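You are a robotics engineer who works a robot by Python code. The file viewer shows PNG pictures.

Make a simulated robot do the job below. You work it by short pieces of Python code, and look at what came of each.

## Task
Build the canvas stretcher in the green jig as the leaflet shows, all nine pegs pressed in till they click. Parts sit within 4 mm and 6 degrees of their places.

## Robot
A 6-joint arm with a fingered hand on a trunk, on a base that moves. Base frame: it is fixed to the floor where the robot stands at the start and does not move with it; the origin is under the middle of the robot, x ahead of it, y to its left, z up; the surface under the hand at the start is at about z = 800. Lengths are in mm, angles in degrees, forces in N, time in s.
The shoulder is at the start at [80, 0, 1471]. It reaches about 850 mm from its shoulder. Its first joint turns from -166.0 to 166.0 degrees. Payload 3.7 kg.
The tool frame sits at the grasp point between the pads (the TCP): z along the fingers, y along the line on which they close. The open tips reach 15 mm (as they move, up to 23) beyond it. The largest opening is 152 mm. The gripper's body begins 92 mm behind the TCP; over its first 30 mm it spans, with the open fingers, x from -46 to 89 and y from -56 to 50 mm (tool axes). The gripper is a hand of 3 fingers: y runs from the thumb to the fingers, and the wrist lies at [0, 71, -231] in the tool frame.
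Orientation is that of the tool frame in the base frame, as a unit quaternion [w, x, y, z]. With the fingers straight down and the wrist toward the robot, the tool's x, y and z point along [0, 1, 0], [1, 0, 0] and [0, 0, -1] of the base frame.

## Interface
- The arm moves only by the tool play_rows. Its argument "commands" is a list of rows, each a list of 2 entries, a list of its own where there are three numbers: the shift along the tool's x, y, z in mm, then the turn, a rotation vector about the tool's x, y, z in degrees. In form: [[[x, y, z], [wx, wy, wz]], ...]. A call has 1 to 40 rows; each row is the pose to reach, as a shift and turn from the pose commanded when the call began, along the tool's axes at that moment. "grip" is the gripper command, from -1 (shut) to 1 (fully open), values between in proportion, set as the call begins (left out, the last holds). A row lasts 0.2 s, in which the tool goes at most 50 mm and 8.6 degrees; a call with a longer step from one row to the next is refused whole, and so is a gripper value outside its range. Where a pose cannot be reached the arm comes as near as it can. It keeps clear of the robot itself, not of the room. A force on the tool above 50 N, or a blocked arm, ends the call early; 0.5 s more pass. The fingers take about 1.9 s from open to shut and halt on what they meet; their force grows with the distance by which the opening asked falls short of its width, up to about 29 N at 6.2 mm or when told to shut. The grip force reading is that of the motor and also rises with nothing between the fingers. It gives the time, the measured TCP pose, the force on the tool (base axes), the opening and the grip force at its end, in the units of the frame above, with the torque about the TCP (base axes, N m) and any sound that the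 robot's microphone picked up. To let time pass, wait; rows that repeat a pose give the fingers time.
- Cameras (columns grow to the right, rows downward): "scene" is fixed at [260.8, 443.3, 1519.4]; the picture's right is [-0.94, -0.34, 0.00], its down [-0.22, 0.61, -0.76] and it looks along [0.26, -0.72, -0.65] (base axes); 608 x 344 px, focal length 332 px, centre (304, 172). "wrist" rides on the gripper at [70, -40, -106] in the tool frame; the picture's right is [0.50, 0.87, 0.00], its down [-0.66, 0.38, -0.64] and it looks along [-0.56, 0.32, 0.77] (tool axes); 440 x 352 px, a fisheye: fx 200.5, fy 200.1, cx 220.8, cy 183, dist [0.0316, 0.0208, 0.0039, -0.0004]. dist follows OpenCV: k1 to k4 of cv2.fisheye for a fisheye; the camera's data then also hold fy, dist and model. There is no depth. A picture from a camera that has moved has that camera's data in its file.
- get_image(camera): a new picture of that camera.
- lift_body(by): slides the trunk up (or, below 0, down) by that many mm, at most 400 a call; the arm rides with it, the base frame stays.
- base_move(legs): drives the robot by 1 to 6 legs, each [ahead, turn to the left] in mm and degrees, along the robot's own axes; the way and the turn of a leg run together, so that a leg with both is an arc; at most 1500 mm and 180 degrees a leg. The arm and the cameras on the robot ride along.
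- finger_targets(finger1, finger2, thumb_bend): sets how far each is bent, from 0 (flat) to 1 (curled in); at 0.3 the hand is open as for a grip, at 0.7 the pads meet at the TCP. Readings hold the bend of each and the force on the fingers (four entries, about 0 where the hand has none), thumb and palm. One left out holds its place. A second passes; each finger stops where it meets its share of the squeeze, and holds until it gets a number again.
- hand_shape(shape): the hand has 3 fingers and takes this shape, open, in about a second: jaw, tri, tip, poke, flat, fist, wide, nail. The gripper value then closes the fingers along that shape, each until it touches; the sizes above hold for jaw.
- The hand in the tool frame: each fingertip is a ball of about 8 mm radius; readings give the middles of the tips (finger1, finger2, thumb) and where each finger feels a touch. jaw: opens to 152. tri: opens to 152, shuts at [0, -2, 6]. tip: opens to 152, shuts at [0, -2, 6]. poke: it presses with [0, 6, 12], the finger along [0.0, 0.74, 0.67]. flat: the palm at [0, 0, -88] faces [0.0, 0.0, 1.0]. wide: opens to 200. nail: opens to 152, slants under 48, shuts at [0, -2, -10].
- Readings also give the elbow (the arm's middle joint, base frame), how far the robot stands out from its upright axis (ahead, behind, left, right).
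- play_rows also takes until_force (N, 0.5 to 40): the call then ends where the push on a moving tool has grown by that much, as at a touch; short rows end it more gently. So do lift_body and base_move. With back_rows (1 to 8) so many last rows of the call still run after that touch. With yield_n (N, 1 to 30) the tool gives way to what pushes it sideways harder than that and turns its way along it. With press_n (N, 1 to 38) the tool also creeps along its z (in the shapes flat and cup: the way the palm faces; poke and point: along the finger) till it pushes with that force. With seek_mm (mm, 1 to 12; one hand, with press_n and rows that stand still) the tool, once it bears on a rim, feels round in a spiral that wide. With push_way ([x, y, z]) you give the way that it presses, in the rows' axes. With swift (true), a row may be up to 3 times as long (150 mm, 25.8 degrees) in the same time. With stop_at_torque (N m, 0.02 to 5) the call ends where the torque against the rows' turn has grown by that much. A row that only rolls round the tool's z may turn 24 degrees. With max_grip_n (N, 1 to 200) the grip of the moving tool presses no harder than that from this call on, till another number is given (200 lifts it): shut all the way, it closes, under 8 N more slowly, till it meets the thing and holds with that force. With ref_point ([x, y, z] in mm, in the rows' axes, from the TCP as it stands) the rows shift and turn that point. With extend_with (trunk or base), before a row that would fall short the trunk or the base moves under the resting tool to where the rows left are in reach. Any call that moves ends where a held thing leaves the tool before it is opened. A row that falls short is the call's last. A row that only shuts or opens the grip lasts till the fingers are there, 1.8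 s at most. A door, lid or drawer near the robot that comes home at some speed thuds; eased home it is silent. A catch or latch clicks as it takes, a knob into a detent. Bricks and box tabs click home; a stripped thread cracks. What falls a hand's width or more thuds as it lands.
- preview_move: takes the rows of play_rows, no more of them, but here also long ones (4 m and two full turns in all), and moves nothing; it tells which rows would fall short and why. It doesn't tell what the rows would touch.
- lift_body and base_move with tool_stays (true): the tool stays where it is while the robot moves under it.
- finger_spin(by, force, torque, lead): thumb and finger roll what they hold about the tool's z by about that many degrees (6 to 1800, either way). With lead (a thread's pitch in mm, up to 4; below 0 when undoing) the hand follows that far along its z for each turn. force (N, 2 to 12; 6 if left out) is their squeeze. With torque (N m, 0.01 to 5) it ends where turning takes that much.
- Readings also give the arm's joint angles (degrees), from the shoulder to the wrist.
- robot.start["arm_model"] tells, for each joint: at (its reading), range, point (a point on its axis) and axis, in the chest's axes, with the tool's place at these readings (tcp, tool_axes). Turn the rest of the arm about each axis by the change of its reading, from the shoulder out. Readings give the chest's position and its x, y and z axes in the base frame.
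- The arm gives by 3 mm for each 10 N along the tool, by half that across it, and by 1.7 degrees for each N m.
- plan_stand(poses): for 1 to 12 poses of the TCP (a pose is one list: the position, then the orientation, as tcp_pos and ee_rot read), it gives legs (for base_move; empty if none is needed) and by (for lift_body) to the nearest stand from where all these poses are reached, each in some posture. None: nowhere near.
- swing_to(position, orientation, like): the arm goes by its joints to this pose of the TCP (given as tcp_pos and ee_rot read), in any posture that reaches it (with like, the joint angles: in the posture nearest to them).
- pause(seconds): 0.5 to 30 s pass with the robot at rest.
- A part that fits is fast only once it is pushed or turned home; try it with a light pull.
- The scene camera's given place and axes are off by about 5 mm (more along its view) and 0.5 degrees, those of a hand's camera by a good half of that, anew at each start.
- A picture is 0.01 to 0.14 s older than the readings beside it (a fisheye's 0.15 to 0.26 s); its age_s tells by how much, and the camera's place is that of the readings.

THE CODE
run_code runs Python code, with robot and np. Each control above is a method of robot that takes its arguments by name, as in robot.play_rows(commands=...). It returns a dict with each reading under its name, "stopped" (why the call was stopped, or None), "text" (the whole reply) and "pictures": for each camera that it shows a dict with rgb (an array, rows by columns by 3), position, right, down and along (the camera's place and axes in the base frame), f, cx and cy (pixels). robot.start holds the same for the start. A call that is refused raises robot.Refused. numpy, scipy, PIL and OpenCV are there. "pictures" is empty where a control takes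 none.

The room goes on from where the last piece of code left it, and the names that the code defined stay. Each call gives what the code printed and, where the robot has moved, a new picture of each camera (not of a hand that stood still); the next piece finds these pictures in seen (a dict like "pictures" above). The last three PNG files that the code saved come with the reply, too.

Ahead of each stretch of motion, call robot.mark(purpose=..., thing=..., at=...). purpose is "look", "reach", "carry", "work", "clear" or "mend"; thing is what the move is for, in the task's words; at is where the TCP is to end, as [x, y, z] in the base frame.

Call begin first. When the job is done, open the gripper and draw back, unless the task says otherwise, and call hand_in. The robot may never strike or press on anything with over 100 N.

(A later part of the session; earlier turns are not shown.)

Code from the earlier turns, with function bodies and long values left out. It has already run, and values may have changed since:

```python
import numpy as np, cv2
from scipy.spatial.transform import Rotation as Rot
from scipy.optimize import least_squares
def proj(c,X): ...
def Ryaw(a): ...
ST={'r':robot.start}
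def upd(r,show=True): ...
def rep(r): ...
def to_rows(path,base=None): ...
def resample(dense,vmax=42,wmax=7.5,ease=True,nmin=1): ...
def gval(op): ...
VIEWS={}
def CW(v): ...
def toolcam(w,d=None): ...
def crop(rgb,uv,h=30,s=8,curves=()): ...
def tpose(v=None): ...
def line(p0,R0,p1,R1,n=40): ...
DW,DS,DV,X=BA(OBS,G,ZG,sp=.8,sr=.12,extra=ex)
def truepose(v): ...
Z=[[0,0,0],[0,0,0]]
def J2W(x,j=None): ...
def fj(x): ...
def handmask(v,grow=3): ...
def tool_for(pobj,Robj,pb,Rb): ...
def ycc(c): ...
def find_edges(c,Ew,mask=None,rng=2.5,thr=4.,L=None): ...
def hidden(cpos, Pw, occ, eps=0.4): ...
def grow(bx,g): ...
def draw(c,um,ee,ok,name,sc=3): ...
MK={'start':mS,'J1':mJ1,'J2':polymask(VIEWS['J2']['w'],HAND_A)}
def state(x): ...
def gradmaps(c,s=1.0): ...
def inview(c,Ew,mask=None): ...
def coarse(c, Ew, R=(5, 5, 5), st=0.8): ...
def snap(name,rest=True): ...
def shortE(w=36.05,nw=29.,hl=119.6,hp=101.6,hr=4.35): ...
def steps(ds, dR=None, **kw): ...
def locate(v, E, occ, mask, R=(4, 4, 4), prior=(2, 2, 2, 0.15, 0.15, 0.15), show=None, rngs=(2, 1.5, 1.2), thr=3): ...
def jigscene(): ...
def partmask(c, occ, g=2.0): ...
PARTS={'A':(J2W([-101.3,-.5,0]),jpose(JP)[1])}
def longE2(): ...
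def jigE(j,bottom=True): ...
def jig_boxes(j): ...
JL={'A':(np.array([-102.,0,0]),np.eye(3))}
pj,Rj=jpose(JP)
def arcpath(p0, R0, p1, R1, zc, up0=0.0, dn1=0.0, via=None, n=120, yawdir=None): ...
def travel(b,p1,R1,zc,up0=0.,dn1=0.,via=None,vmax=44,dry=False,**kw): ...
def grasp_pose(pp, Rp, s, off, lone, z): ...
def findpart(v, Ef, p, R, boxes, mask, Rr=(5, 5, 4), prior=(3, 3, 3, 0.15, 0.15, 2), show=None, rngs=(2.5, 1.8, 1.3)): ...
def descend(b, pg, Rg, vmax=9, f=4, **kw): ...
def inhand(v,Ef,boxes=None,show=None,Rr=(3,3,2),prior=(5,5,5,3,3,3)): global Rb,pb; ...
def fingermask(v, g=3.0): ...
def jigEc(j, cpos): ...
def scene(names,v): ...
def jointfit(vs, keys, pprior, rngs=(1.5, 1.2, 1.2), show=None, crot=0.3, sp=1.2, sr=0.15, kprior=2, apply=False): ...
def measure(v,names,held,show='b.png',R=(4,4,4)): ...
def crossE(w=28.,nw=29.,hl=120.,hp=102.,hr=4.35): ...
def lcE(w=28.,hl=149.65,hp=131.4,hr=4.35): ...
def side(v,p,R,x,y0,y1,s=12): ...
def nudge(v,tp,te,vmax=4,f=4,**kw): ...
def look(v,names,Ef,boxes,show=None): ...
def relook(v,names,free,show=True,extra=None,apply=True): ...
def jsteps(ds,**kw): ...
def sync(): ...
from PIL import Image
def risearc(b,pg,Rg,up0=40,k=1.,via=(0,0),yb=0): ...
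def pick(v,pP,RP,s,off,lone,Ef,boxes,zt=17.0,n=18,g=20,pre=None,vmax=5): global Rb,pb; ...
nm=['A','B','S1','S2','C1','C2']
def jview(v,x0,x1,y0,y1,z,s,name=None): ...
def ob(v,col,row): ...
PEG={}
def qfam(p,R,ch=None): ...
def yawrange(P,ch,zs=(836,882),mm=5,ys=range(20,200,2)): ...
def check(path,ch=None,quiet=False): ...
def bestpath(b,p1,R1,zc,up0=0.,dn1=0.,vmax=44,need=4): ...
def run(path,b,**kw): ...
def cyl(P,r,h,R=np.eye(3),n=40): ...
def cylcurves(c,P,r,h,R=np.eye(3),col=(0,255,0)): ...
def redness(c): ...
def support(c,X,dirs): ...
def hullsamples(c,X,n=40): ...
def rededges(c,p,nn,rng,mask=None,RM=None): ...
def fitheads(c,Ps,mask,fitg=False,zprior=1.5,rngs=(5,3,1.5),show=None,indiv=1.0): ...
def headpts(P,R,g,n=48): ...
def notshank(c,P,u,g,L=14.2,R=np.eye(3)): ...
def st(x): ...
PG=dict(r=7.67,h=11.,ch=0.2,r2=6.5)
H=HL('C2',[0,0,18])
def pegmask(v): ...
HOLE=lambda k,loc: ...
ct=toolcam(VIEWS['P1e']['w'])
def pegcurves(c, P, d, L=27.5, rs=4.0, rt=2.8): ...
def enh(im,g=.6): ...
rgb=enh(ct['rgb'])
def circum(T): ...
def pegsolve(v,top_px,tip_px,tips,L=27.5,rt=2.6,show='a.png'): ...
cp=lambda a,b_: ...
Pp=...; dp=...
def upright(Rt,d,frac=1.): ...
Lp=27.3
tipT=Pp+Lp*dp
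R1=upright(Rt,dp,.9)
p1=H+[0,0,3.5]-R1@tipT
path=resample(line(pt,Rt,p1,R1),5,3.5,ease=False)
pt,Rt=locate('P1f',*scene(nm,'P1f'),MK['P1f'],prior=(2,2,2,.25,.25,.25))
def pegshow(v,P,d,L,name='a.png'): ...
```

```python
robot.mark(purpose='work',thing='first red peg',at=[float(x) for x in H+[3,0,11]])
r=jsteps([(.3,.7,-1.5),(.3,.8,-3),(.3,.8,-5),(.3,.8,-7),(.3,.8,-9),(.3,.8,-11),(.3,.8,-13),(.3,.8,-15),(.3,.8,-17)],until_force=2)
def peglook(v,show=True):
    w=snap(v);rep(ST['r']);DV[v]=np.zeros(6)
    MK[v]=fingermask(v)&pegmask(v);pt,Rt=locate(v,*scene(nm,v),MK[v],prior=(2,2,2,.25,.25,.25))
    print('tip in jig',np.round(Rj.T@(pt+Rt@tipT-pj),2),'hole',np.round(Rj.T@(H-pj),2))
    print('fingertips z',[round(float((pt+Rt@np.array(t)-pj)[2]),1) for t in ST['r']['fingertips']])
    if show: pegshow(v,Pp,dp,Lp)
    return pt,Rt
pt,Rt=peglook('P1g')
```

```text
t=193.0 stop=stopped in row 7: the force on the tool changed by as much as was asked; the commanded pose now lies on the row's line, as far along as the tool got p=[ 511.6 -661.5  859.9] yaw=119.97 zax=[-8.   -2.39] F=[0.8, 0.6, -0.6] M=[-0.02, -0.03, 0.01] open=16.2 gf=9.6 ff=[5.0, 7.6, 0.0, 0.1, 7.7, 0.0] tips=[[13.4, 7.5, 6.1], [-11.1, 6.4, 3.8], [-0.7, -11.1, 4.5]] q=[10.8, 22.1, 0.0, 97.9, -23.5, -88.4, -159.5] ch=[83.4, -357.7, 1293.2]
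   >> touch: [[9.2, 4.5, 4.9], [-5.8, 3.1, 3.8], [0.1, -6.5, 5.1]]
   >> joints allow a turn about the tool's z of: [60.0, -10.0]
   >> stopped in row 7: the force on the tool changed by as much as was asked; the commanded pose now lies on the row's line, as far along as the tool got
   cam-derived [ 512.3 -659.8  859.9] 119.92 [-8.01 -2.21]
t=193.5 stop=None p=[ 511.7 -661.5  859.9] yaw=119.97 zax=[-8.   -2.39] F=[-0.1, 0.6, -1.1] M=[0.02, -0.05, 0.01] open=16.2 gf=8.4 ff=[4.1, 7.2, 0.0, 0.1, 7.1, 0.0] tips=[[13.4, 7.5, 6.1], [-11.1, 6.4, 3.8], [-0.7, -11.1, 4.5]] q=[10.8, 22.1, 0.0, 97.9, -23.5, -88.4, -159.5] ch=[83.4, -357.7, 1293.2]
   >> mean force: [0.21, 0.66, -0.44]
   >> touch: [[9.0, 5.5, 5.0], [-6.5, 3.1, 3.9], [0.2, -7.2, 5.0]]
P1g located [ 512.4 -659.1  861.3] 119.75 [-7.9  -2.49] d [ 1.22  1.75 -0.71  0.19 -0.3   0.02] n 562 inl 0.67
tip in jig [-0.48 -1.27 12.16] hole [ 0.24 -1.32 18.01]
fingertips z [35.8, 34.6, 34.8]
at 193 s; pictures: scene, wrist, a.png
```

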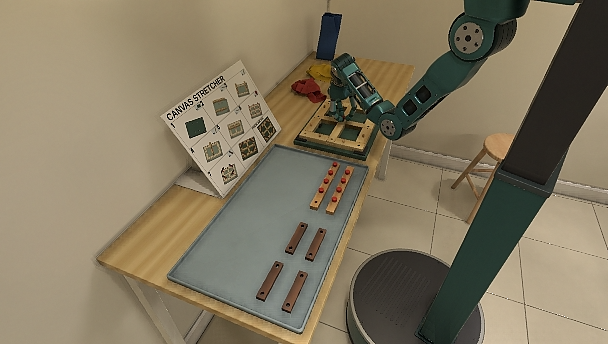

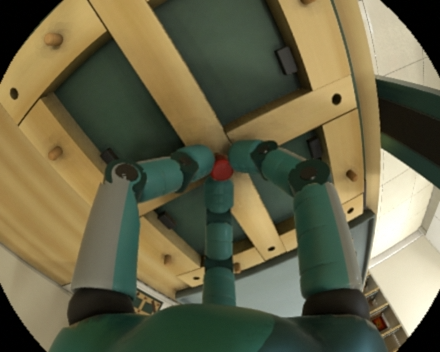

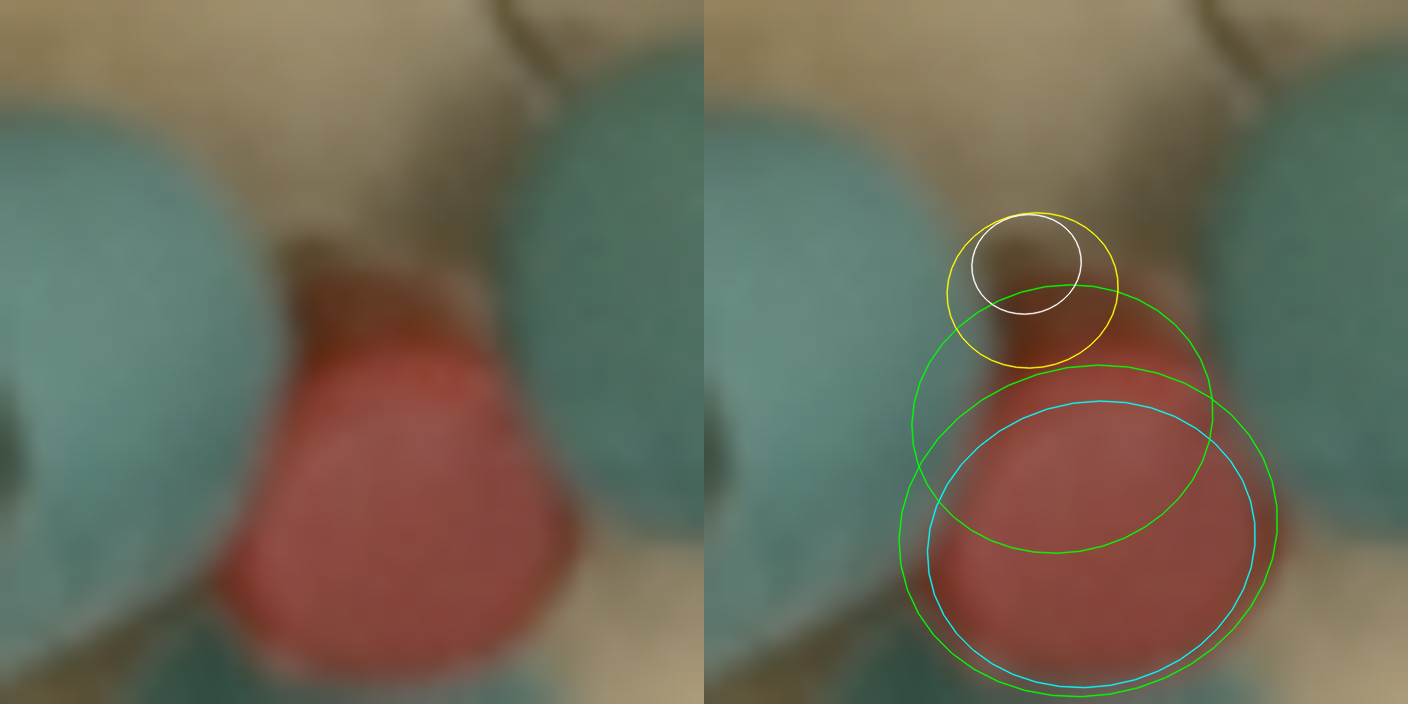

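```python
r=jsteps([(1.2,0,-1),(1.3,0,-3),(1.3,0,-5),(1.3,0,-7),(1.3,0,-9),(1.3,0,-11)],until_force=5)
print(r['text'][-300:])
pt,Rt=peglook('P1h')
```

```text
t=195.0 stop=stopped in row 5: the force on the tool changed by as much as was asked; the commanded pose now lies on the row's line, as far along as the tool got p=[ 514.3 -659.5  855.4] yaw=120.08 zax=[-7.99 -2.39] F=[-0.5, 0.6, -1.5] M=[0.03, -0.01, 0.01] open=16.3 gf=11.8 ff=[7.1, 10.2, 0.1, 0.0, 10.3, 0.1] tips=[[13.4, 7.5, 6.1], [-9.2, 6.5, 2.6], [-0.7, -11.1, 4.5]] q=[10.6, 22.2, 0.0, 97.0, -23.6, -87.8, -159.1] ch=[83.6, -357.9, 1293.1]
   >> touch: [[9.3, 4.2, 5.3], [-5.1, 3.1, 3.6], [-0.1, -6.8, 3.6]]
   >> joints allow a turn about the tool's z of: [70.0, -10.0]
   >> stopped in row 5: the force on the tool changed by as much as was asked; the commanded pose now lies on the row's line, as far along as the tool got
   cam-derived [ 516.  -658.3  856.2] 119.99 [-7.95 -2.29]
.0, 268.0, 304.0, 304.0]
chest position: [83.6, -357.9, 1293.1]
chest axes: [[0.9423, -0.3347, -0.0002], [0.3347, 0.9423, 0.0], [0.0002, -0.0001, 1.0]]
stopped in row 5: the force on the tool changed by as much as was asked; the commanded pose now lies on the row's line, as far along as the tool got
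t=195.5 stop=None p=[ 514.4 -659.6  855.4] yaw=120.09 zax=[-7.96 -2.51] F=[0.4, 0.1, -1.4] M=[0.01, -0.02, 0.01] open=16.8 gf=8.3 ff=[3.8, 6.9, 0.1, 0.0, 7.4, 0.1] tips=[[13.4, 7.5, 6.1], [-11.1, 6.2, 4.1], [-0.7, -11.1, 4.5]] q=[10.6, 22.2, 0.0, 97.0, -23.6, -87.7, -159.0] ch=[83.5, -357.9, 1293.2]
   >> mean force: [0.09, 0.58, -1.26]
   >> touch: [[9.1, 4.7, 5.4], [-5.3, 2.6, 4.4], [-0.2, -7.2, 4.2]]
P1h located [ 514.4 -659.2  858.2] 119.8 [-7.76 -2.58] d [ 2.07  0.24 -2.43  0.16 -0.37 -0.02] n 534 inl 0.64
tip in jig [ 1.62 -1.29  9.08] hole [ 0.24 -1.32 18.01]
fingertips z [32.7, 31.2, 31.8]
at 196 s; pictures: scene, wrist, a.png
```

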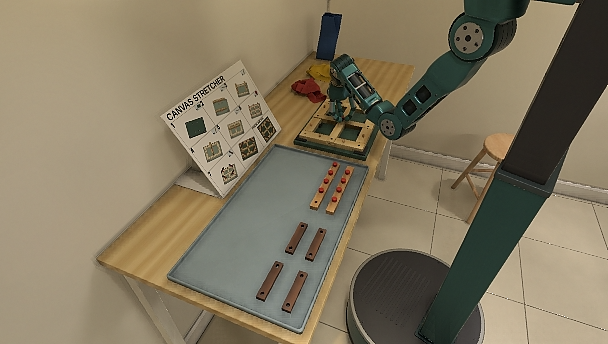

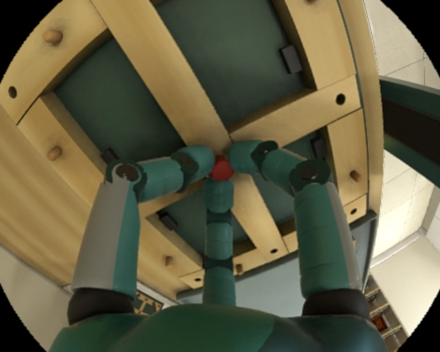

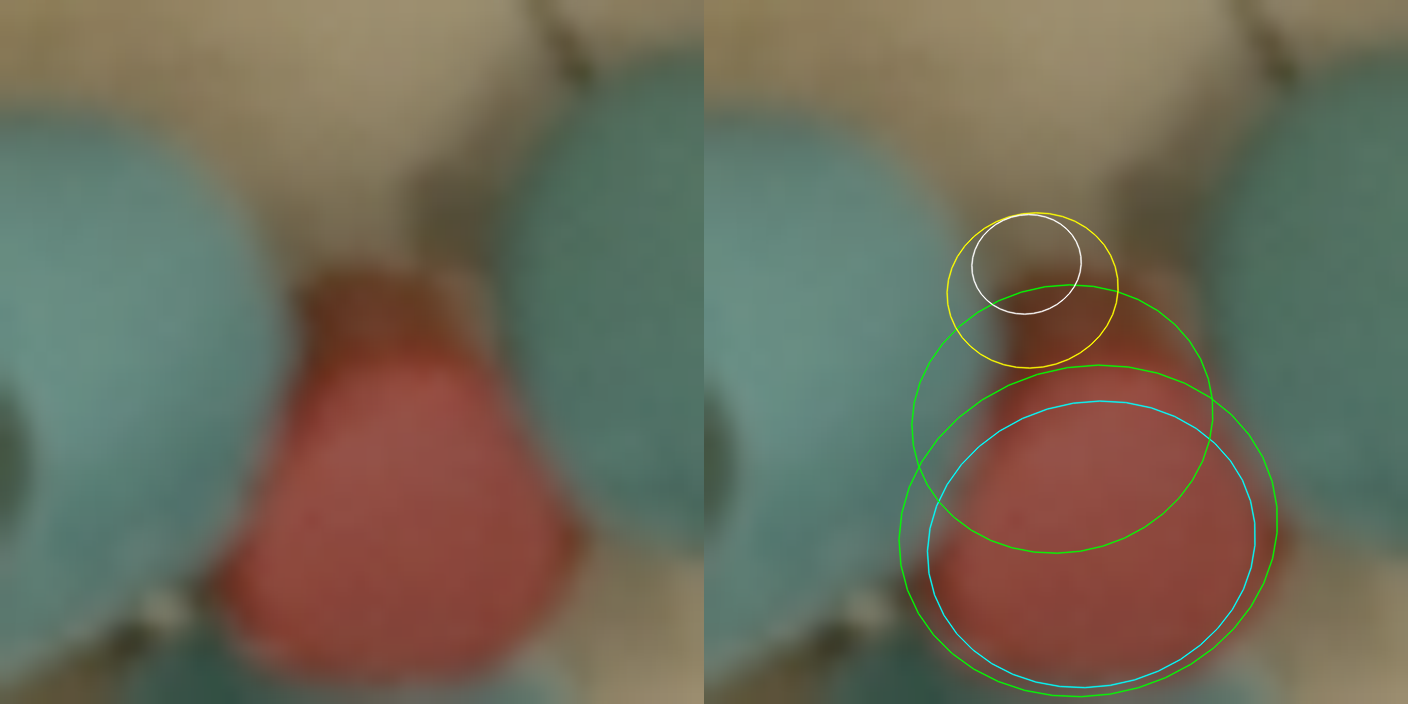

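```python
Hc=J2W([0.6,-1.3,18]);p1=Hc+[0,0,36.5];R1=Ryaw(120)
path=[(pt,Rt)]+[(pt+(p1-pt)*[s**1.5,s**1.5,s],Rt@Rot.from_rotvec(Rot.from_matrix(Rt.T@R1).as_rotvec()*s).as_matrix()) for s in(.3,.7,1.)]
rows=to_rows(path,(pt,Rt));rows[0]=Z;print(np.round(rows,1).tolist())
r=upd(robot.play_rows(commands=rows,grip=gval(24),max_grip_n=200))
r=upd(robot.play_rows(commands=[Z],grip=-1))
w=snap('P1i');rep(ST['r']);DV['P1i']=np.zeros(6);MK['P1i']=fingermask('P1i')&pegmask('P1i');pt,Rt=locate('P1i',*scene(nm,'P1i'),MK['P1i'],prior=(2,2,2,.25,.25,.25))
print('tcp in jig',np.round(Rj.T@(pt-pj),2))
c=CW('P1i');Image.fromarray(crop(enh(c['rgb']),[219,160],45,11)).save('a.png')
```

```text
[[[0.0, 0.0, 0.0], [0.0, 0.0, 0.0]], [[1.1, 0.3, -5.2], [0.5, -2.4, -0.0]], [[3.1, 1.0, -12.2], [1.1, -5.6, -0.1]], [[4.8, 1.7, -17.3], [1.6, -8.0, -0.1]]]
t=197.4 stop=None p=[ 512.5 -659.2  875.8] yaw=120.13 zax=[-0.5  0.1] F=[0.1, 0.8, -0.7] M=[0.04, 0.0, -0.01] open=23.2 gf=0.2 ff=[0.0, 0.0, 0.1, 0.0, 0.1, 0.0] tips=[[17.5, 9.7, 5.7], [-16.3, 10.5, 6.3], [-0.5, -20.6, 5.7]] q=[14.5, 20.1, 0.0, 105.1, -16.3, -88.6, -159.3] ch=[83.5, -357.9, 1293.2]
   >> joints allow a turn about the tool's z of: [60.0, -10.0]
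t=198.9 stop=None p=[ 512.4 -659.   875.9] yaw=120.13 zax=[-0.31  0.27] F=[0.2, 0.3, 0.0] M=[-0.02, 0.0, -0.03] open=0.0 gf=28.8 ff=[0.0, 0.0, 0.0, 0.0, 0.0, 0.0] tips=[[4.8, 2.7, 5.9], [-6.3, 2.9, 5.0], [0.3, -6.3, 6.8]] q=[14.5, 20.1, 0.0, 105.1, -16.2, -88.6, -159.3] ch=[83.3, -357.8, 1293.2]
   >> mean force: [0.13, -0.03, -0.06]
   >> joints allow a turn about the tool's z of: [60.0, -10.0]
t=199.4 stop=None p=[ 512.4 -659.   875.8] yaw=120.13 zax=[-0.31  0.27] F=[0.7, -0.6, -0.6] M=[-0.04, 0.03, -0.04] open=0.0 gf=29.2 ff=[0.1, 0.0, 0.0, 0.0, 0.0, 0.0] tips=[[4.8, 2.7, 5.9], [-4.6, 3.0, 5.9], [0.3, -6.3, 6.8]] q=[14.5, 20.1, 0.0, 105.1, -16.2, -88.6, -159.3] ch=[83.3, -357.8, 1293.2]
   >> mean force: [0.16, 0.07, -0.32]
P1i located [ 511.4 -658.6  876.8] 119.97 [0.01 0.08] d [ 2.12  0.42 -1.19  0.07 -0.39 -0.19] n 582 inl 0.70
tcp in jig [ 0.15 -0.63 55.19]
at 199 s; pictures: scene, wrist, a.png
```

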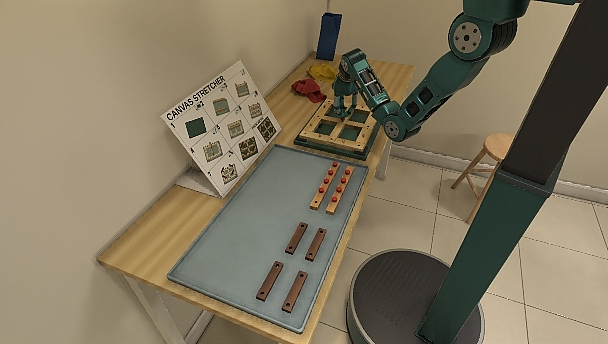

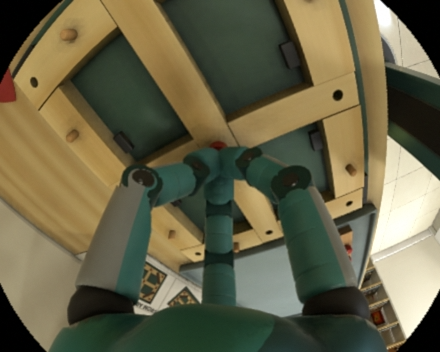

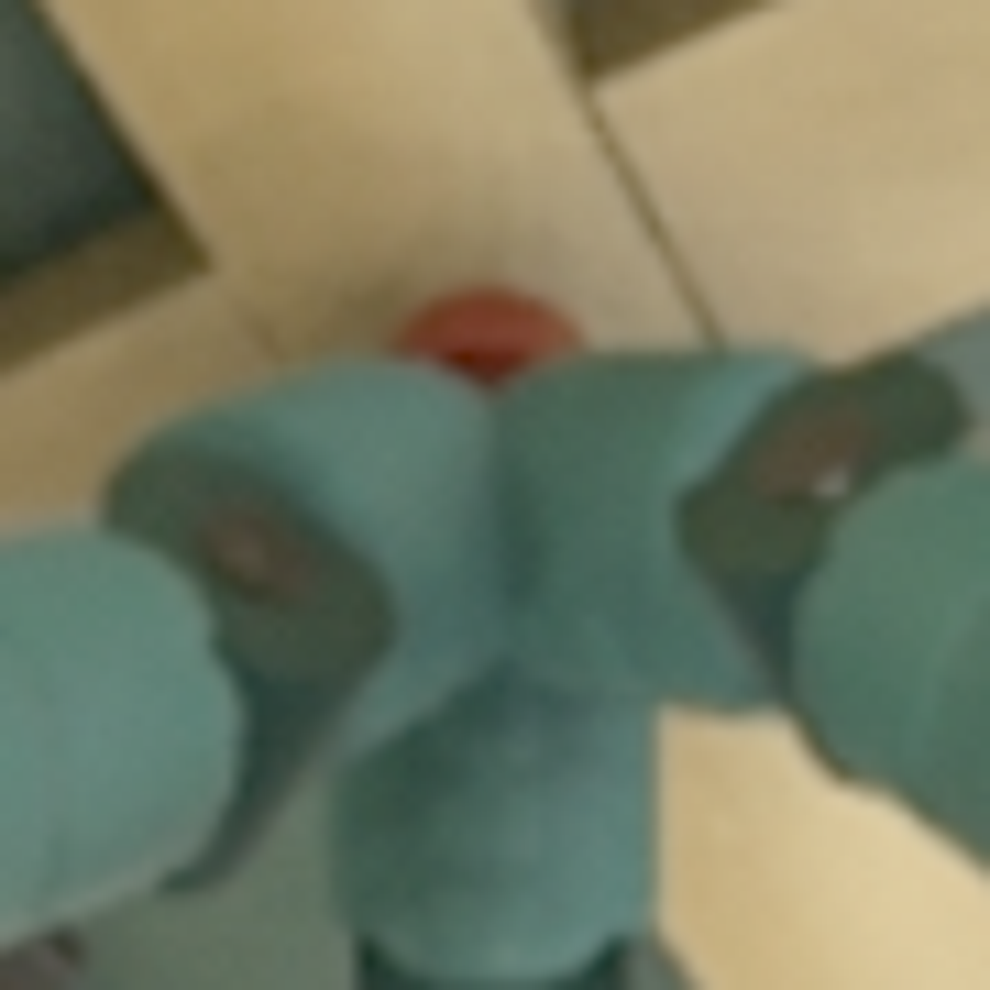

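```python
r=jsteps([(.2,-.3,-z) for z in(3,5.5,8,10.5,13,15.5,18,20,22)],until_force=20)
print({k:r[k] for k in r if 'sound' in k.lower() or 'heard' in k.lower()});print([l for l in r['text'].split('\n') if 'sound' in l or 'click' in l or 'hear' in l])
w=snap('P1j');rep(ST['r']);DV['P1j']=np.zeros(6);MK['P1j']=fingermask('P1j')&pegmask('P1j');pt,Rt=locate('P1j',*scene(nm,'P1j'),MK['P1j'],prior=(2,2,2,.25,.25,.25))
print('tcp in jig',np.round(Rj.T@(pt-pj),2))
c=CW('P1j');Image.fromarray(crop(enh(c['rgb']),[219,160],45,11)).save('a.png')
```

```text
t=202.1 stop=stopped in row 9: the force on the tool changed by as much as was asked; the commanded pose now lies on the row's line, as far along as the tool got p=[ 511.3 -661.7  863.6] yaw=120.27 zax=[ 0.14 -0.08] F=[0.6, -1.0, 2.3] M=[0.0, -0.04, -0.03] open=0.0 gf=28.5 ff=[0.1, 0.0, 0.1, 0.0, 0.1, 0.0] tips=[[4.8, 2.7, 5.9], [-4.6, 3.0, 5.9], [0.3, -6.3, 6.8]] q=[14.7, 19.0, 0.0, 103.7, -16.1, -85.7, -158.6] ch=[82.8, -357.2, 1293.0]
   >> joints allow a turn about the tool's z of: [70.0, -10.0]
   >> heard: snap
   >> stopped in row 9: the force on the tool changed by as much as was asked; the commanded pose now lies on the row's line, as far along as the tool got
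   cam-derived [ 513.  -660.5  864.4] 120.12 [ 0.27 -0.03]
{'heard': 'snap'}
['heard: snap']
t=202.6 stop=None p=[ 511.1 -661.8  863.5] yaw=120.27 zax=[-0.28  0.16] F=[0.8, 0.1, 4.3] M=[0.02, 0.03, 0.0] open=0.0 gf=28.8 ff=[0.0, 0.1, 0.0, 0.1, 0.1, 0.0] tips=[[4.8, 2.7, 5.9], [-4.6, 3.0, 5.9], [0.3, -6.3, 6.8]] q=[14.7, 19.4, 0.0, 103.3, -16.1, -86.1, -158.8] ch=[83.1, -357.3, 1293.2]
   >> mean force: [0.96, 0.28, 4.08]
P1j located [ 511.9 -660.5  865. ] 119.96 [0.06 0.02] d [ 1.61 -0.06 -0.75  0.04 -0.49 -0.08] n 561 inl 0.73
tcp in jig [ 0.74 -2.45 43.41]
at 203 s; pictures: scene, wrist, a.png
```

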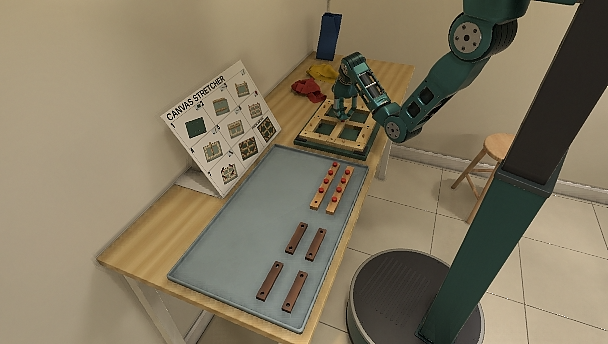

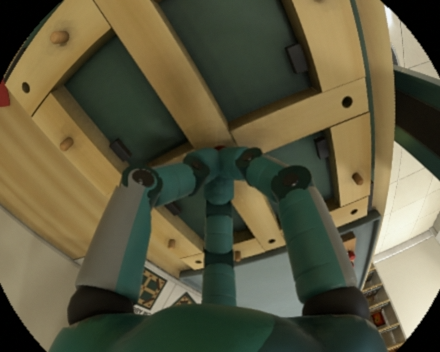

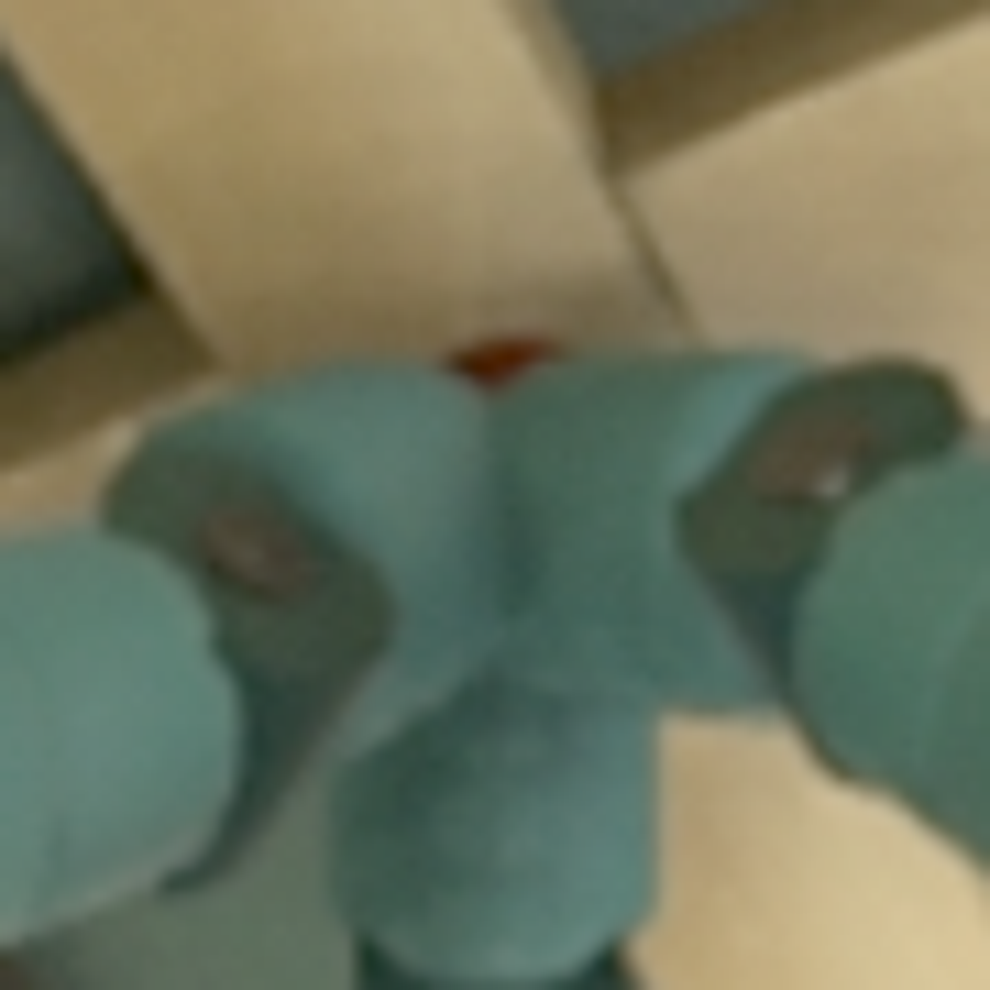

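```python
DONE={(0,0):'f1'};LEFT=['f2','f3','f4','f5','n1','n2','n3','n4']
ORD=['first','second','third','fourth','fifth','sixth','seventh','eighth','ninth']
def fitheads(c,Ps,mask,zprior=1.2,rngs=(5,3,1.5),show=None,indiv=.4):
    n=len(Ps);Ps=np.array(Ps,float);RM=redness(c);x=np.zeros(3+2*n);g=PG
    st=lambda x:Ps+x[:3]+np.c_[x[3:].reshape(n,2),np.zeros(n)]
    for rng in rngs:
        Q=st(x);F=[]
        for P in Q:
            p,nn=hullsamples(c,headpts(P,np.eye(3),g));u,ok=rededges(c,p,nn,rng,mask,RM);F.append((u[ok],nn[ok]))
        def f(x):
            Q=st(x)
            return np.concatenate([(support(c,headpts(P,np.eye(3),g),nn)-(u*nn).sum(1))/.3 for P,(u,nn) in zip(Q,F)]+[x[:3]/[4,4,zprior]*3,x[3:]/indiv*3])
        s=least_squares(f,x,loss='soft_l1');x=s.x
    Q=st(x);print('shift',np.round(x[:3],2),'each',np.round(x[3:],1),'n',[len(u) for u,_ in F],'rms %.2f'%(np.sqrt(np.mean(s.fun**2))*.3))
    if show:
        ims=[]
        for P in Q:
            p,_=hullsamples(c,headpts(P,np.eye(3),g));t,_=cyl(P,6.5,0);t=proj(c,t)
            ims.append(crop(enh(c['rgb'],.8),proj(c,P),22,7,[(np.vstack([p,p[:1]]),(0,255,0)),(np.vstack([t,t[:1]]),(0,255,255))]))
        Image.fromarray(np.hstack(ims)).save(show)
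    return Q
def gopeg(vfrom,k,yaw,i,zh=7.0):
    global pegT
    b=tpose(vfrom);p1=PEG[k]+[0,0,zh];R1=Ryaw(yaw)
    path=bestpath(b,p1,R1,882,up0=8,dn1=16)
    robot.mark(purpose='reach',thing=ORD[i]+' red peg',at=[float(x) for x in PEG[k]+[0,0,3]])
    r=run(path,b,grip=gval(31))
    v='P%da'%(i+1);snap(v);rep(ST['r']);DV[v]=np.zeros(6);c=CW(v);m=handmask(v,1)
    def vis(j):
        u=proj(c,PEG[j]);return 14<u[0]<426 and 14<u[1]<280 and m[int(u[1]),int(u[0])] and np.linalg.norm(u-[220,183])<215
    ks=[k]+[j for j in LEFT if j!=k and vis(j)][:3]
    Q=fitheads(c,[PEG[j] for j in ks],m,show='a.png')
    pt,Rt=tpose(v);pegT=Rt.T@(Q[0]-pt);print(ks,'peg top in tool',np.round(pegT,2))
gopeg('P1j','f2',150,1)
```

```text
rows 12 margin 9.4 reach 425.5 bulge 0
t=205.5 stop=None p=[ 471.7 -264.2  838.8] yaw=149.59 zax=[-0.21  0.14] F=[-0.4, -0.8, 0.1] M=[0.01, -0.02, 0.0] open=30.9 gf=0.0 ff=[0.0, 0.1, 0.1, 0.0, 0.0, 0.0] tips=[[20.3, 11.7, 5.8], [-20.5, 12.0, 5.5], [0.0, -24.5, 6.2]] q=[-51.1, 4.0, 0.0, 119.4, -34.9, -99.8, -131.6] ch=[83.4, -357.4, 1293.2]
   >> joints allow a turn about the tool's z of: [30.0, -40.0]
t=206.0 stop=None p=[ 471.6 -264.5  838.9] yaw=149.59 zax=[-0.21  0.14] F=[-0.5, 0.0, 0.2] M=[0.0, 0.0, -0.01] open=30.9 gf=0.1 ff=[0.0, 0.1, 0.1, 0.0, 0.0, 0.0] tips=[[20.3, 11.7, 5.8], [-20.5, 12.0, 5.5], [0.0, -24.5, 6.2]] q=[-51.0, 4.0, 0.0, 119.4, -34.9, -99.8, -131.6] ch=[83.4, -357.6, 1293.2]
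   >> mean force: [-0.3, -0.01, 0.4]
shift [-0.15 -0.72 -1.02] each [ 0.   0.3  0.2 -0.3 -0.2  0.1 -0.  -0.1] n [40, 40, 37, 34] rms 0.63
['f2', 'f3', 'n1', 'n2'] peg top in tool [ 1.55 -1.17  5.63]
at 206 s; pictures: scene, wrist, a.png
```

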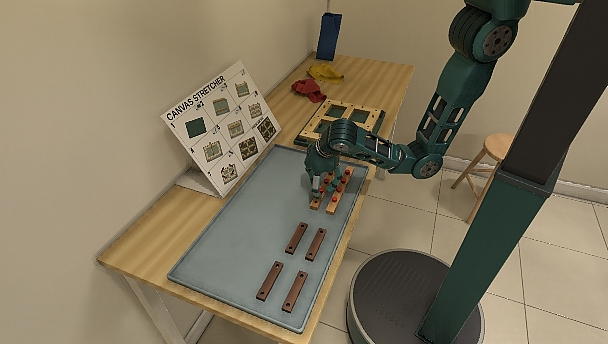

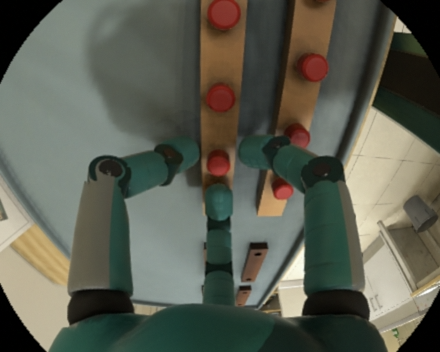

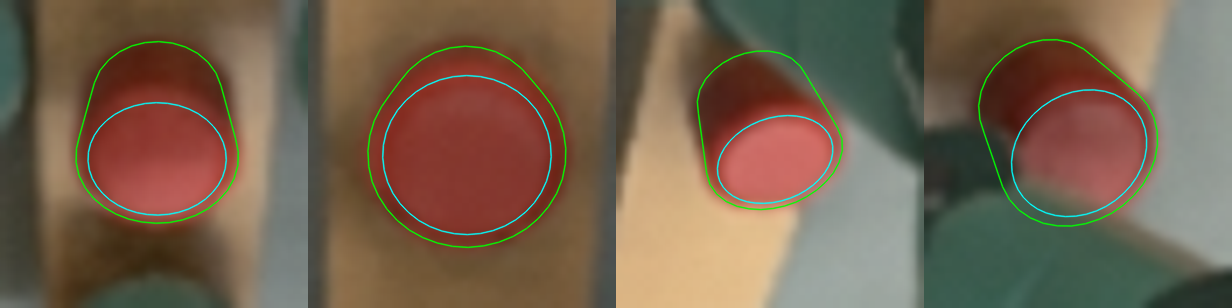

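```python
def closepeg(i,zt=3.4):
    row=[[float(pegT[0]),float(pegT[1]),float(pegT[2]-zt)],[0,0,0]]
    r=upd(robot.play_rows(commands=[row,row,row,row],grip=-1,max_grip_n=12),False)
    v='P%db'%(i+1);snap(v);rep(ST['r']);DV[v]=np.zeros(6)
    pegshow(v,np.array([0,0,1.5]),np.array([0,0,1.]),27.3)
    f=ST['r']['finger forces'];t=ST['r']['touch'];return min(f[0],f[1],f[4])>2.5
print(closepeg(1))
```

```text
t=207.8 stop=None p=[ 473.1 -267.   836.1] yaw=149.59 zax=[-0.27  0.24] F=[-0.2, 0.6, 1.0] M=[-0.03, -0.02, 0.0] open=12.4 gf=11.4 ff=[10.4, 10.5, 0.0, 0.0, 9.8, 0.0] tips=[[12.1, 7.3, 6.3], [-12.5, 7.0, 6.2], [-0.4, -13.1, 5.1]] q=[-50.5, 3.7, 0.0, 119.1, -34.6, -99.2, -131.7] ch=[83.4, -357.6, 1293.2]
   >> mean force: [-0.17, -0.03, -0.05]
   >> touch: [[7.1, 4.9, 5.7], [-7.9, 4.1, 6.2], [0.9, -6.7, 6.5]]
True
at 208 s; pictures: scene, wrist, a.png
```

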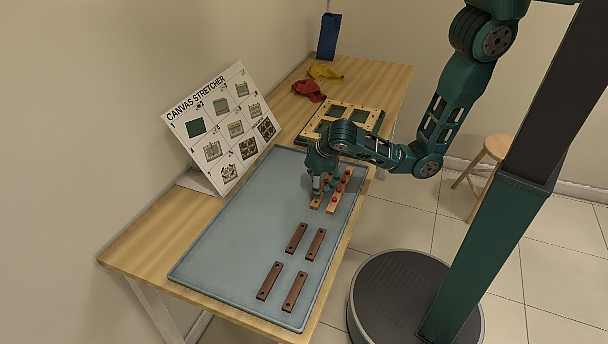

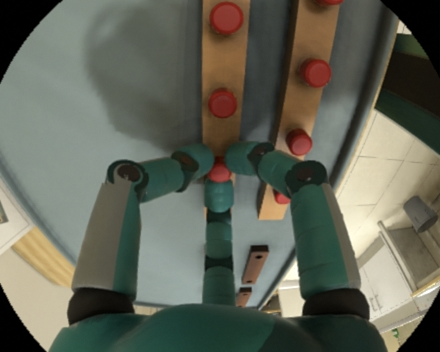

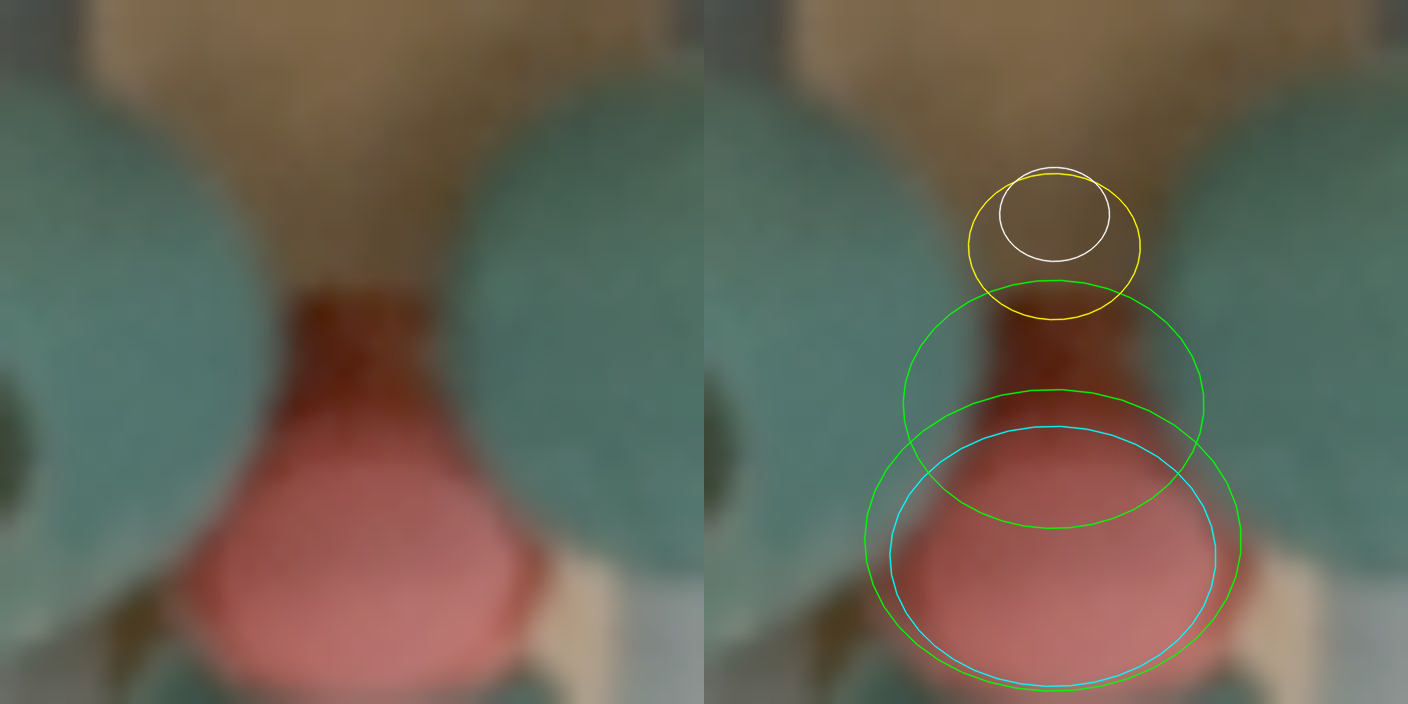

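```python
HDEF={(0,0):('C2',[0,0,18]),(0,1):('C2',[0,131.4,18]),(0,-1):('C2',[0,-131.4,18]),(1,0):('C1',[0,102,18]),(-1,0):('C1',[0,-102,18]),
      (1,1):('S2',[0,101.8,18]),(-1,1):('S2',[0,-101.8,18]),(1,-1):('S1',[0,101.8,18]),(-1,-1):('S1',[0,-101.8,18])}
LDEF={(0,0):('C1',[0,0,9]),(0,1):('S2',[0,0,9]),(0,-1):('S1',[0,0,9]),(1,0):('B',[0,0,9]),(-1,0):('A',[0,0,9]),
      (1,1):('B',[0,131.4,9]),(-1,1):('A',[0,131.4,9]),(1,-1):('B',[0,-131.4,9]),(-1,-1):('A',[0,-131.4,9])}
toJ=lambda P:Rj.T@(P-pj)
FX={k:[1,1,.01,.01,.01,.3] for k in nm};FX['A']=FX['B']=[.7,.1,.01,.01,.01,.15]
JL['A']=(np.array([-102.0,-0.6,0]),JL['A'][1]);JL['B']=(np.array([102.5,-0.2,0]),JL['B'][1]);sync()
def refit(vs,show=None):
    jointfit({v:nm for v in vs},[],FX,show=show,rngs=(1.6,1.2),sp=2.5,sr=.25,apply=True)
def holes():
    for h in HDEF:
        a,b_=toJ(HOLE(*HDEF[h])),toJ(HOLE(*LDEF[h]));print(h,np.round(a[:2],1),'lower-upper',np.round((b_-a)[:2],1),'done' if h in DONE else '')
refit(['P1j']);holes()
def carrypeg(i,h,yaw,zh=36.5):
    global H
    b=tpose('P%db'%(i+1));H=HOLE(*HDEF[h]);p1=H+[0,0,zh];R1=Ryaw(yaw)
    path=bestpath(b,p1,R1,897,up0=22)
    robot.mark(purpose='carry',thing=ORD[i]+' red peg',at=[float(x) for x in H+[0,0,20]])
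    r=run(path,b)
    v='P%dc'%(i+1);snap(v);rep(ST['r']);DV[v]=np.zeros(6)
    MK[v]=fingermask(v)&pegmask(v);pt,Rt=locate(v,*scene(nm,v),MK[v],prior=(2,2,2,.25,.25,.25),show='b.png')
    pegshow(v,np.array([0,0,1.5]),np.array([0,0,1.]),27.3)
LEFT.remove('f2');carrypeg(1,(-1,1),128)
```

```text
cost 128.3 {} common rot [ 0.04 -0.18 -0.03]
  P1j [ 0.75 -0.02 -0.87  0.07 -0.29 -0.05]
  A [-102.02   -0.52   -0.  ] [ 0.01 -0.   -0.  ]
  B [102.22  -0.36   0.  ] [ 0.12 -0.   -0.  ]
  S1 [   0.32 -132.45   -0.01] [-90.28  -0.01   0.  ]
  S2 [  1.47 131.18  -0.  ] [-89.36  -0.     0.  ]
  C1 [ 0.73 -1.36 -0.01] [-89.82  -0.01  -0.  ]
  C2 [ 0.7  -1.45  0.01] [-0.19 -0.   -0.  ]
(0, 0) [ 0.7 -1.4] lower-upper [0.  0.1] done
(0, 1) [  1.1 130. ] lower-upper [0.3 1.2] 
(0, -1) [   0.3 -132.8] lower-upper [0.1 0.4] 
(1, 0) [102.7  -1. ] lower-upper [-0.5  0.7] 
(-1, 0) [-101.3   -1.7] lower-upper [-0.8  1.2] 
(1, 1) [103.3 132.3] lower-upper [-1.3 -1.3] 
(-1, 1) [-100.3  130. ] lower-upper [-1.7  0.8] 
(1, -1) [ 102.1 -132.9] lower-upper [0.4 1.2] 
(-1, -1) [-101.5 -132. ] lower-upper [-0.5  0. ] 
rows 10 margin 5.2 reach 365.1 bulge 0
t=210.1 stop=None p=[ 416.  -525.   876.9] yaw=128.28 zax=[-0.03 -0.25] F=[0.6, -1.1, -0.4] M=[0.04, 0.01, 0.01] open=12.3 gf=12.1 ff=[10.1, 10.2, 0.0, 0.0, 9.8, 0.1] tips=[[12.1, 7.3, 6.3], [-12.5, 7.0, 6.2], [-0.4, -13.1, 5.1]] q=[2.0, -3.0, 0.0, 137.2, -19.3, -97.6, -158.9] ch=[83.3, -357.6, 1293.2]
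   >> touch: [[6.1, 5.5, 6.8], [-7.6, 4.4, 5.4], [0.8, -6.4, 6.6]]
   >> joints allow a turn about the tool's z of: [40.0, -10.0]
t=210.6 stop=None p=[ 415.7 -525.3  877.1] yaw=128.18 zax=[ 0.04 -0.47] F=[0.2, 0.4, 0.4] M=[0.0, 0.0, 0.0] open=12.3 gf=12.1 ff=[10.1, 10.2, 0.0, 0.0, 9.8, 0.0] tips=[[12.1, 7.3, 6.3], [-12.5, 7.0, 6.2], [-0.4, -13.1, 5.1]] q=[1.9, -3.1, 0.0, 137.3, -19.4, -97.5, -158.9] ch=[83.3, -357.7, 1293.2]
   >> mean force: [0.26, 0.1, 0.05]
   >> touch: [[6.1, 4.5, 6.2], [-8.0, 4.1, 6.0], [0.9, -7.5, 5.2]]
P2c located [ 416.7 -525.8  879.4] 128.16 [-0.  -0.3] d [-0.55 -0.14 -1.54 -0.14 -0.12  0.24] n 323 inl 0.74
at 211 s; pictures: scene, wrist, b.png, a.png
```

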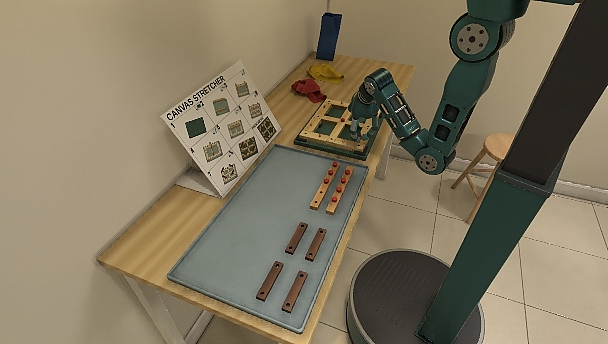

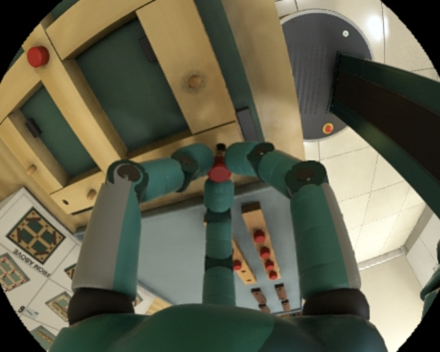

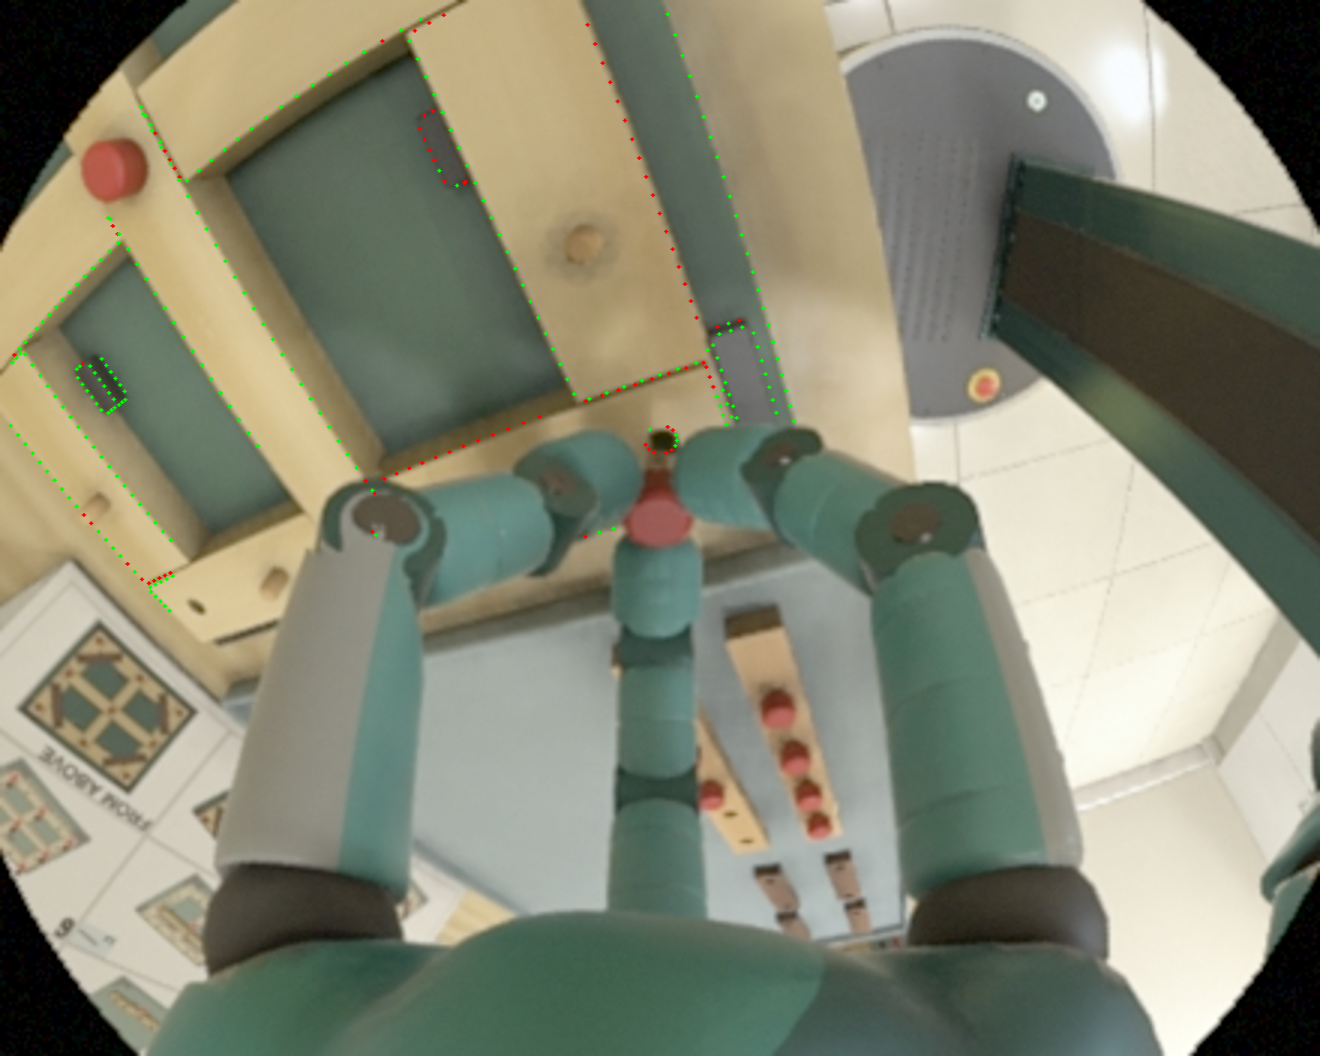

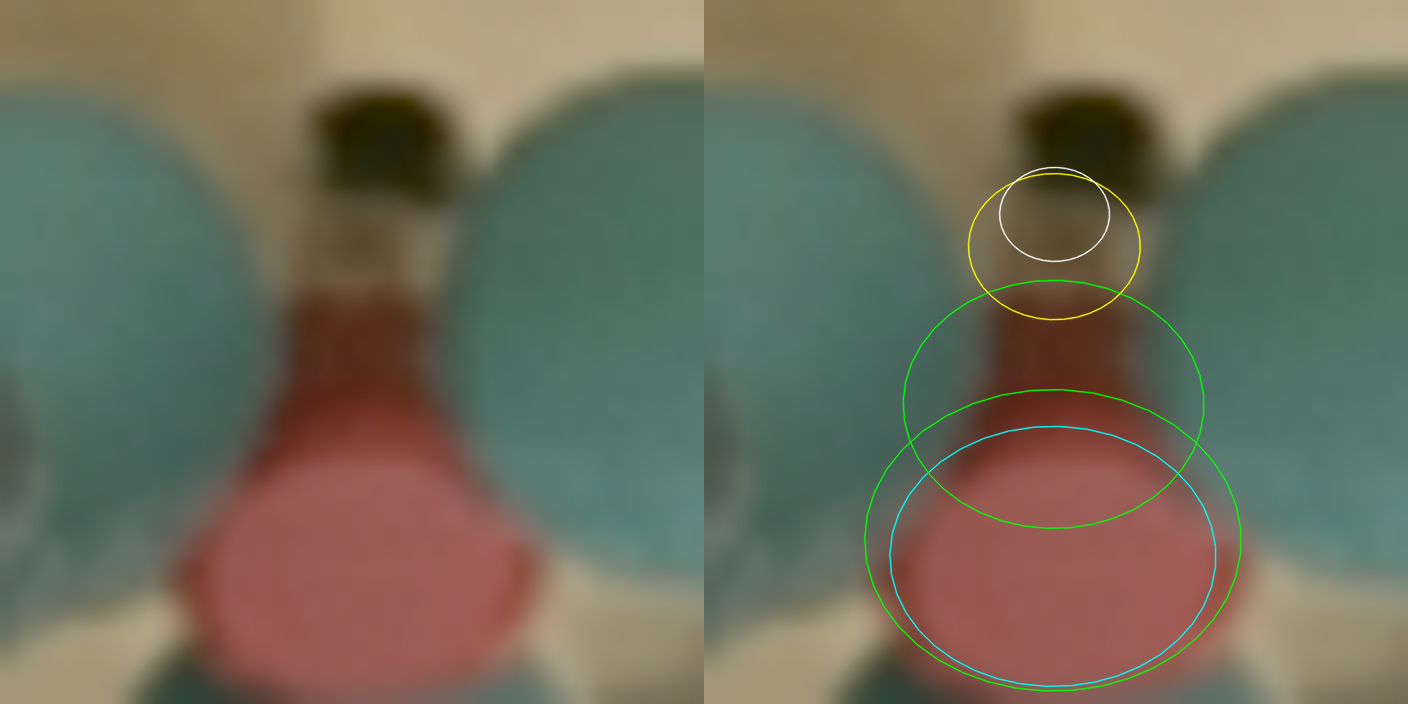

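```python
Pp,dp=pegsolve('P2c',cp(360,583),cp(357,192),ST['r']['fingertips'],27.3)
FX['S2']=[1.5,1.5,.01,.01,.01,.5]
jointfit({'P2c':nm,'P1j':nm},[],FX,show='P2c',rngs=(2,1.5,1.2),sp=2.5,sr=.25,apply=True);holes()
Image.open('a.png').save('b.png');pegshow('P2c',Pp,dp,27.3)
pt,Rt=truepose('P2c');print('tip in jig',np.round(toJ(pt+Rt@(Pp+27.3*dp)),2))
```

```text
L 27.3 top [-0.13  0.6   0.53] tilt [-0.8  0.1] tip [-0.53  0.66 27.82] res [ 0.1  0.   0.  -0.  -0.1 -0.2 -0.   0. ]
cost 228.6 {} common rot [ 0.   -0.2   0.06]
  P2c [-0.1   0.12 -1.19 -0.06 -0.23  0.23]
  P1j [ 0.83  0.02 -0.89  0.06 -0.3  -0.04]
  A [-102.17   -0.54   -0.  ] [ 0.09 -0.   -0.  ]
  B [102.22  -0.39   0.  ] [ 0.1 -0.  -0. ]
  S1 [   0.3  -132.39   -0.01] [-90.29  -0.01   0.  ]
  S2 [  1.52 131.71  -0.  ] [-89.68  -0.     0.  ]
  C1 [ 0.64 -1.26 -0.01] [-89.9   -0.01  -0.  ]
  C2 [ 0.63 -1.28  0.01] [-0.18 -0.   -0.  ]
(0, 0) [ 0.6 -1.3] lower-upper [0. 0.] done
(0, 1) [  1.  130.1] lower-upper [0.5 1.6] 
(0, -1) [   0.2 -132.7] lower-upper [0.1 0.3] 
(1, 0) [102.6  -1.1] lower-upper [-0.4  0.7] 
(-1, 0) [-101.4   -1.4] lower-upper [-0.8  0.9] 
(1, 1) [103.3 132.3] lower-upper [-1.3 -1.3] 
(-1, 1) [-100.3  131.1] lower-upper [-2.1 -0.3] 
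(1, -1) [ 102.1 -132.9] lower-upper [0.4 1.1] 
(-1, -1) [-101.5 -131.9] lower-upper [-0.5 -0.1] 
tip in jig [-100.26  128.98   29.76]
at 211 s; pictures: b.png, a.png
```

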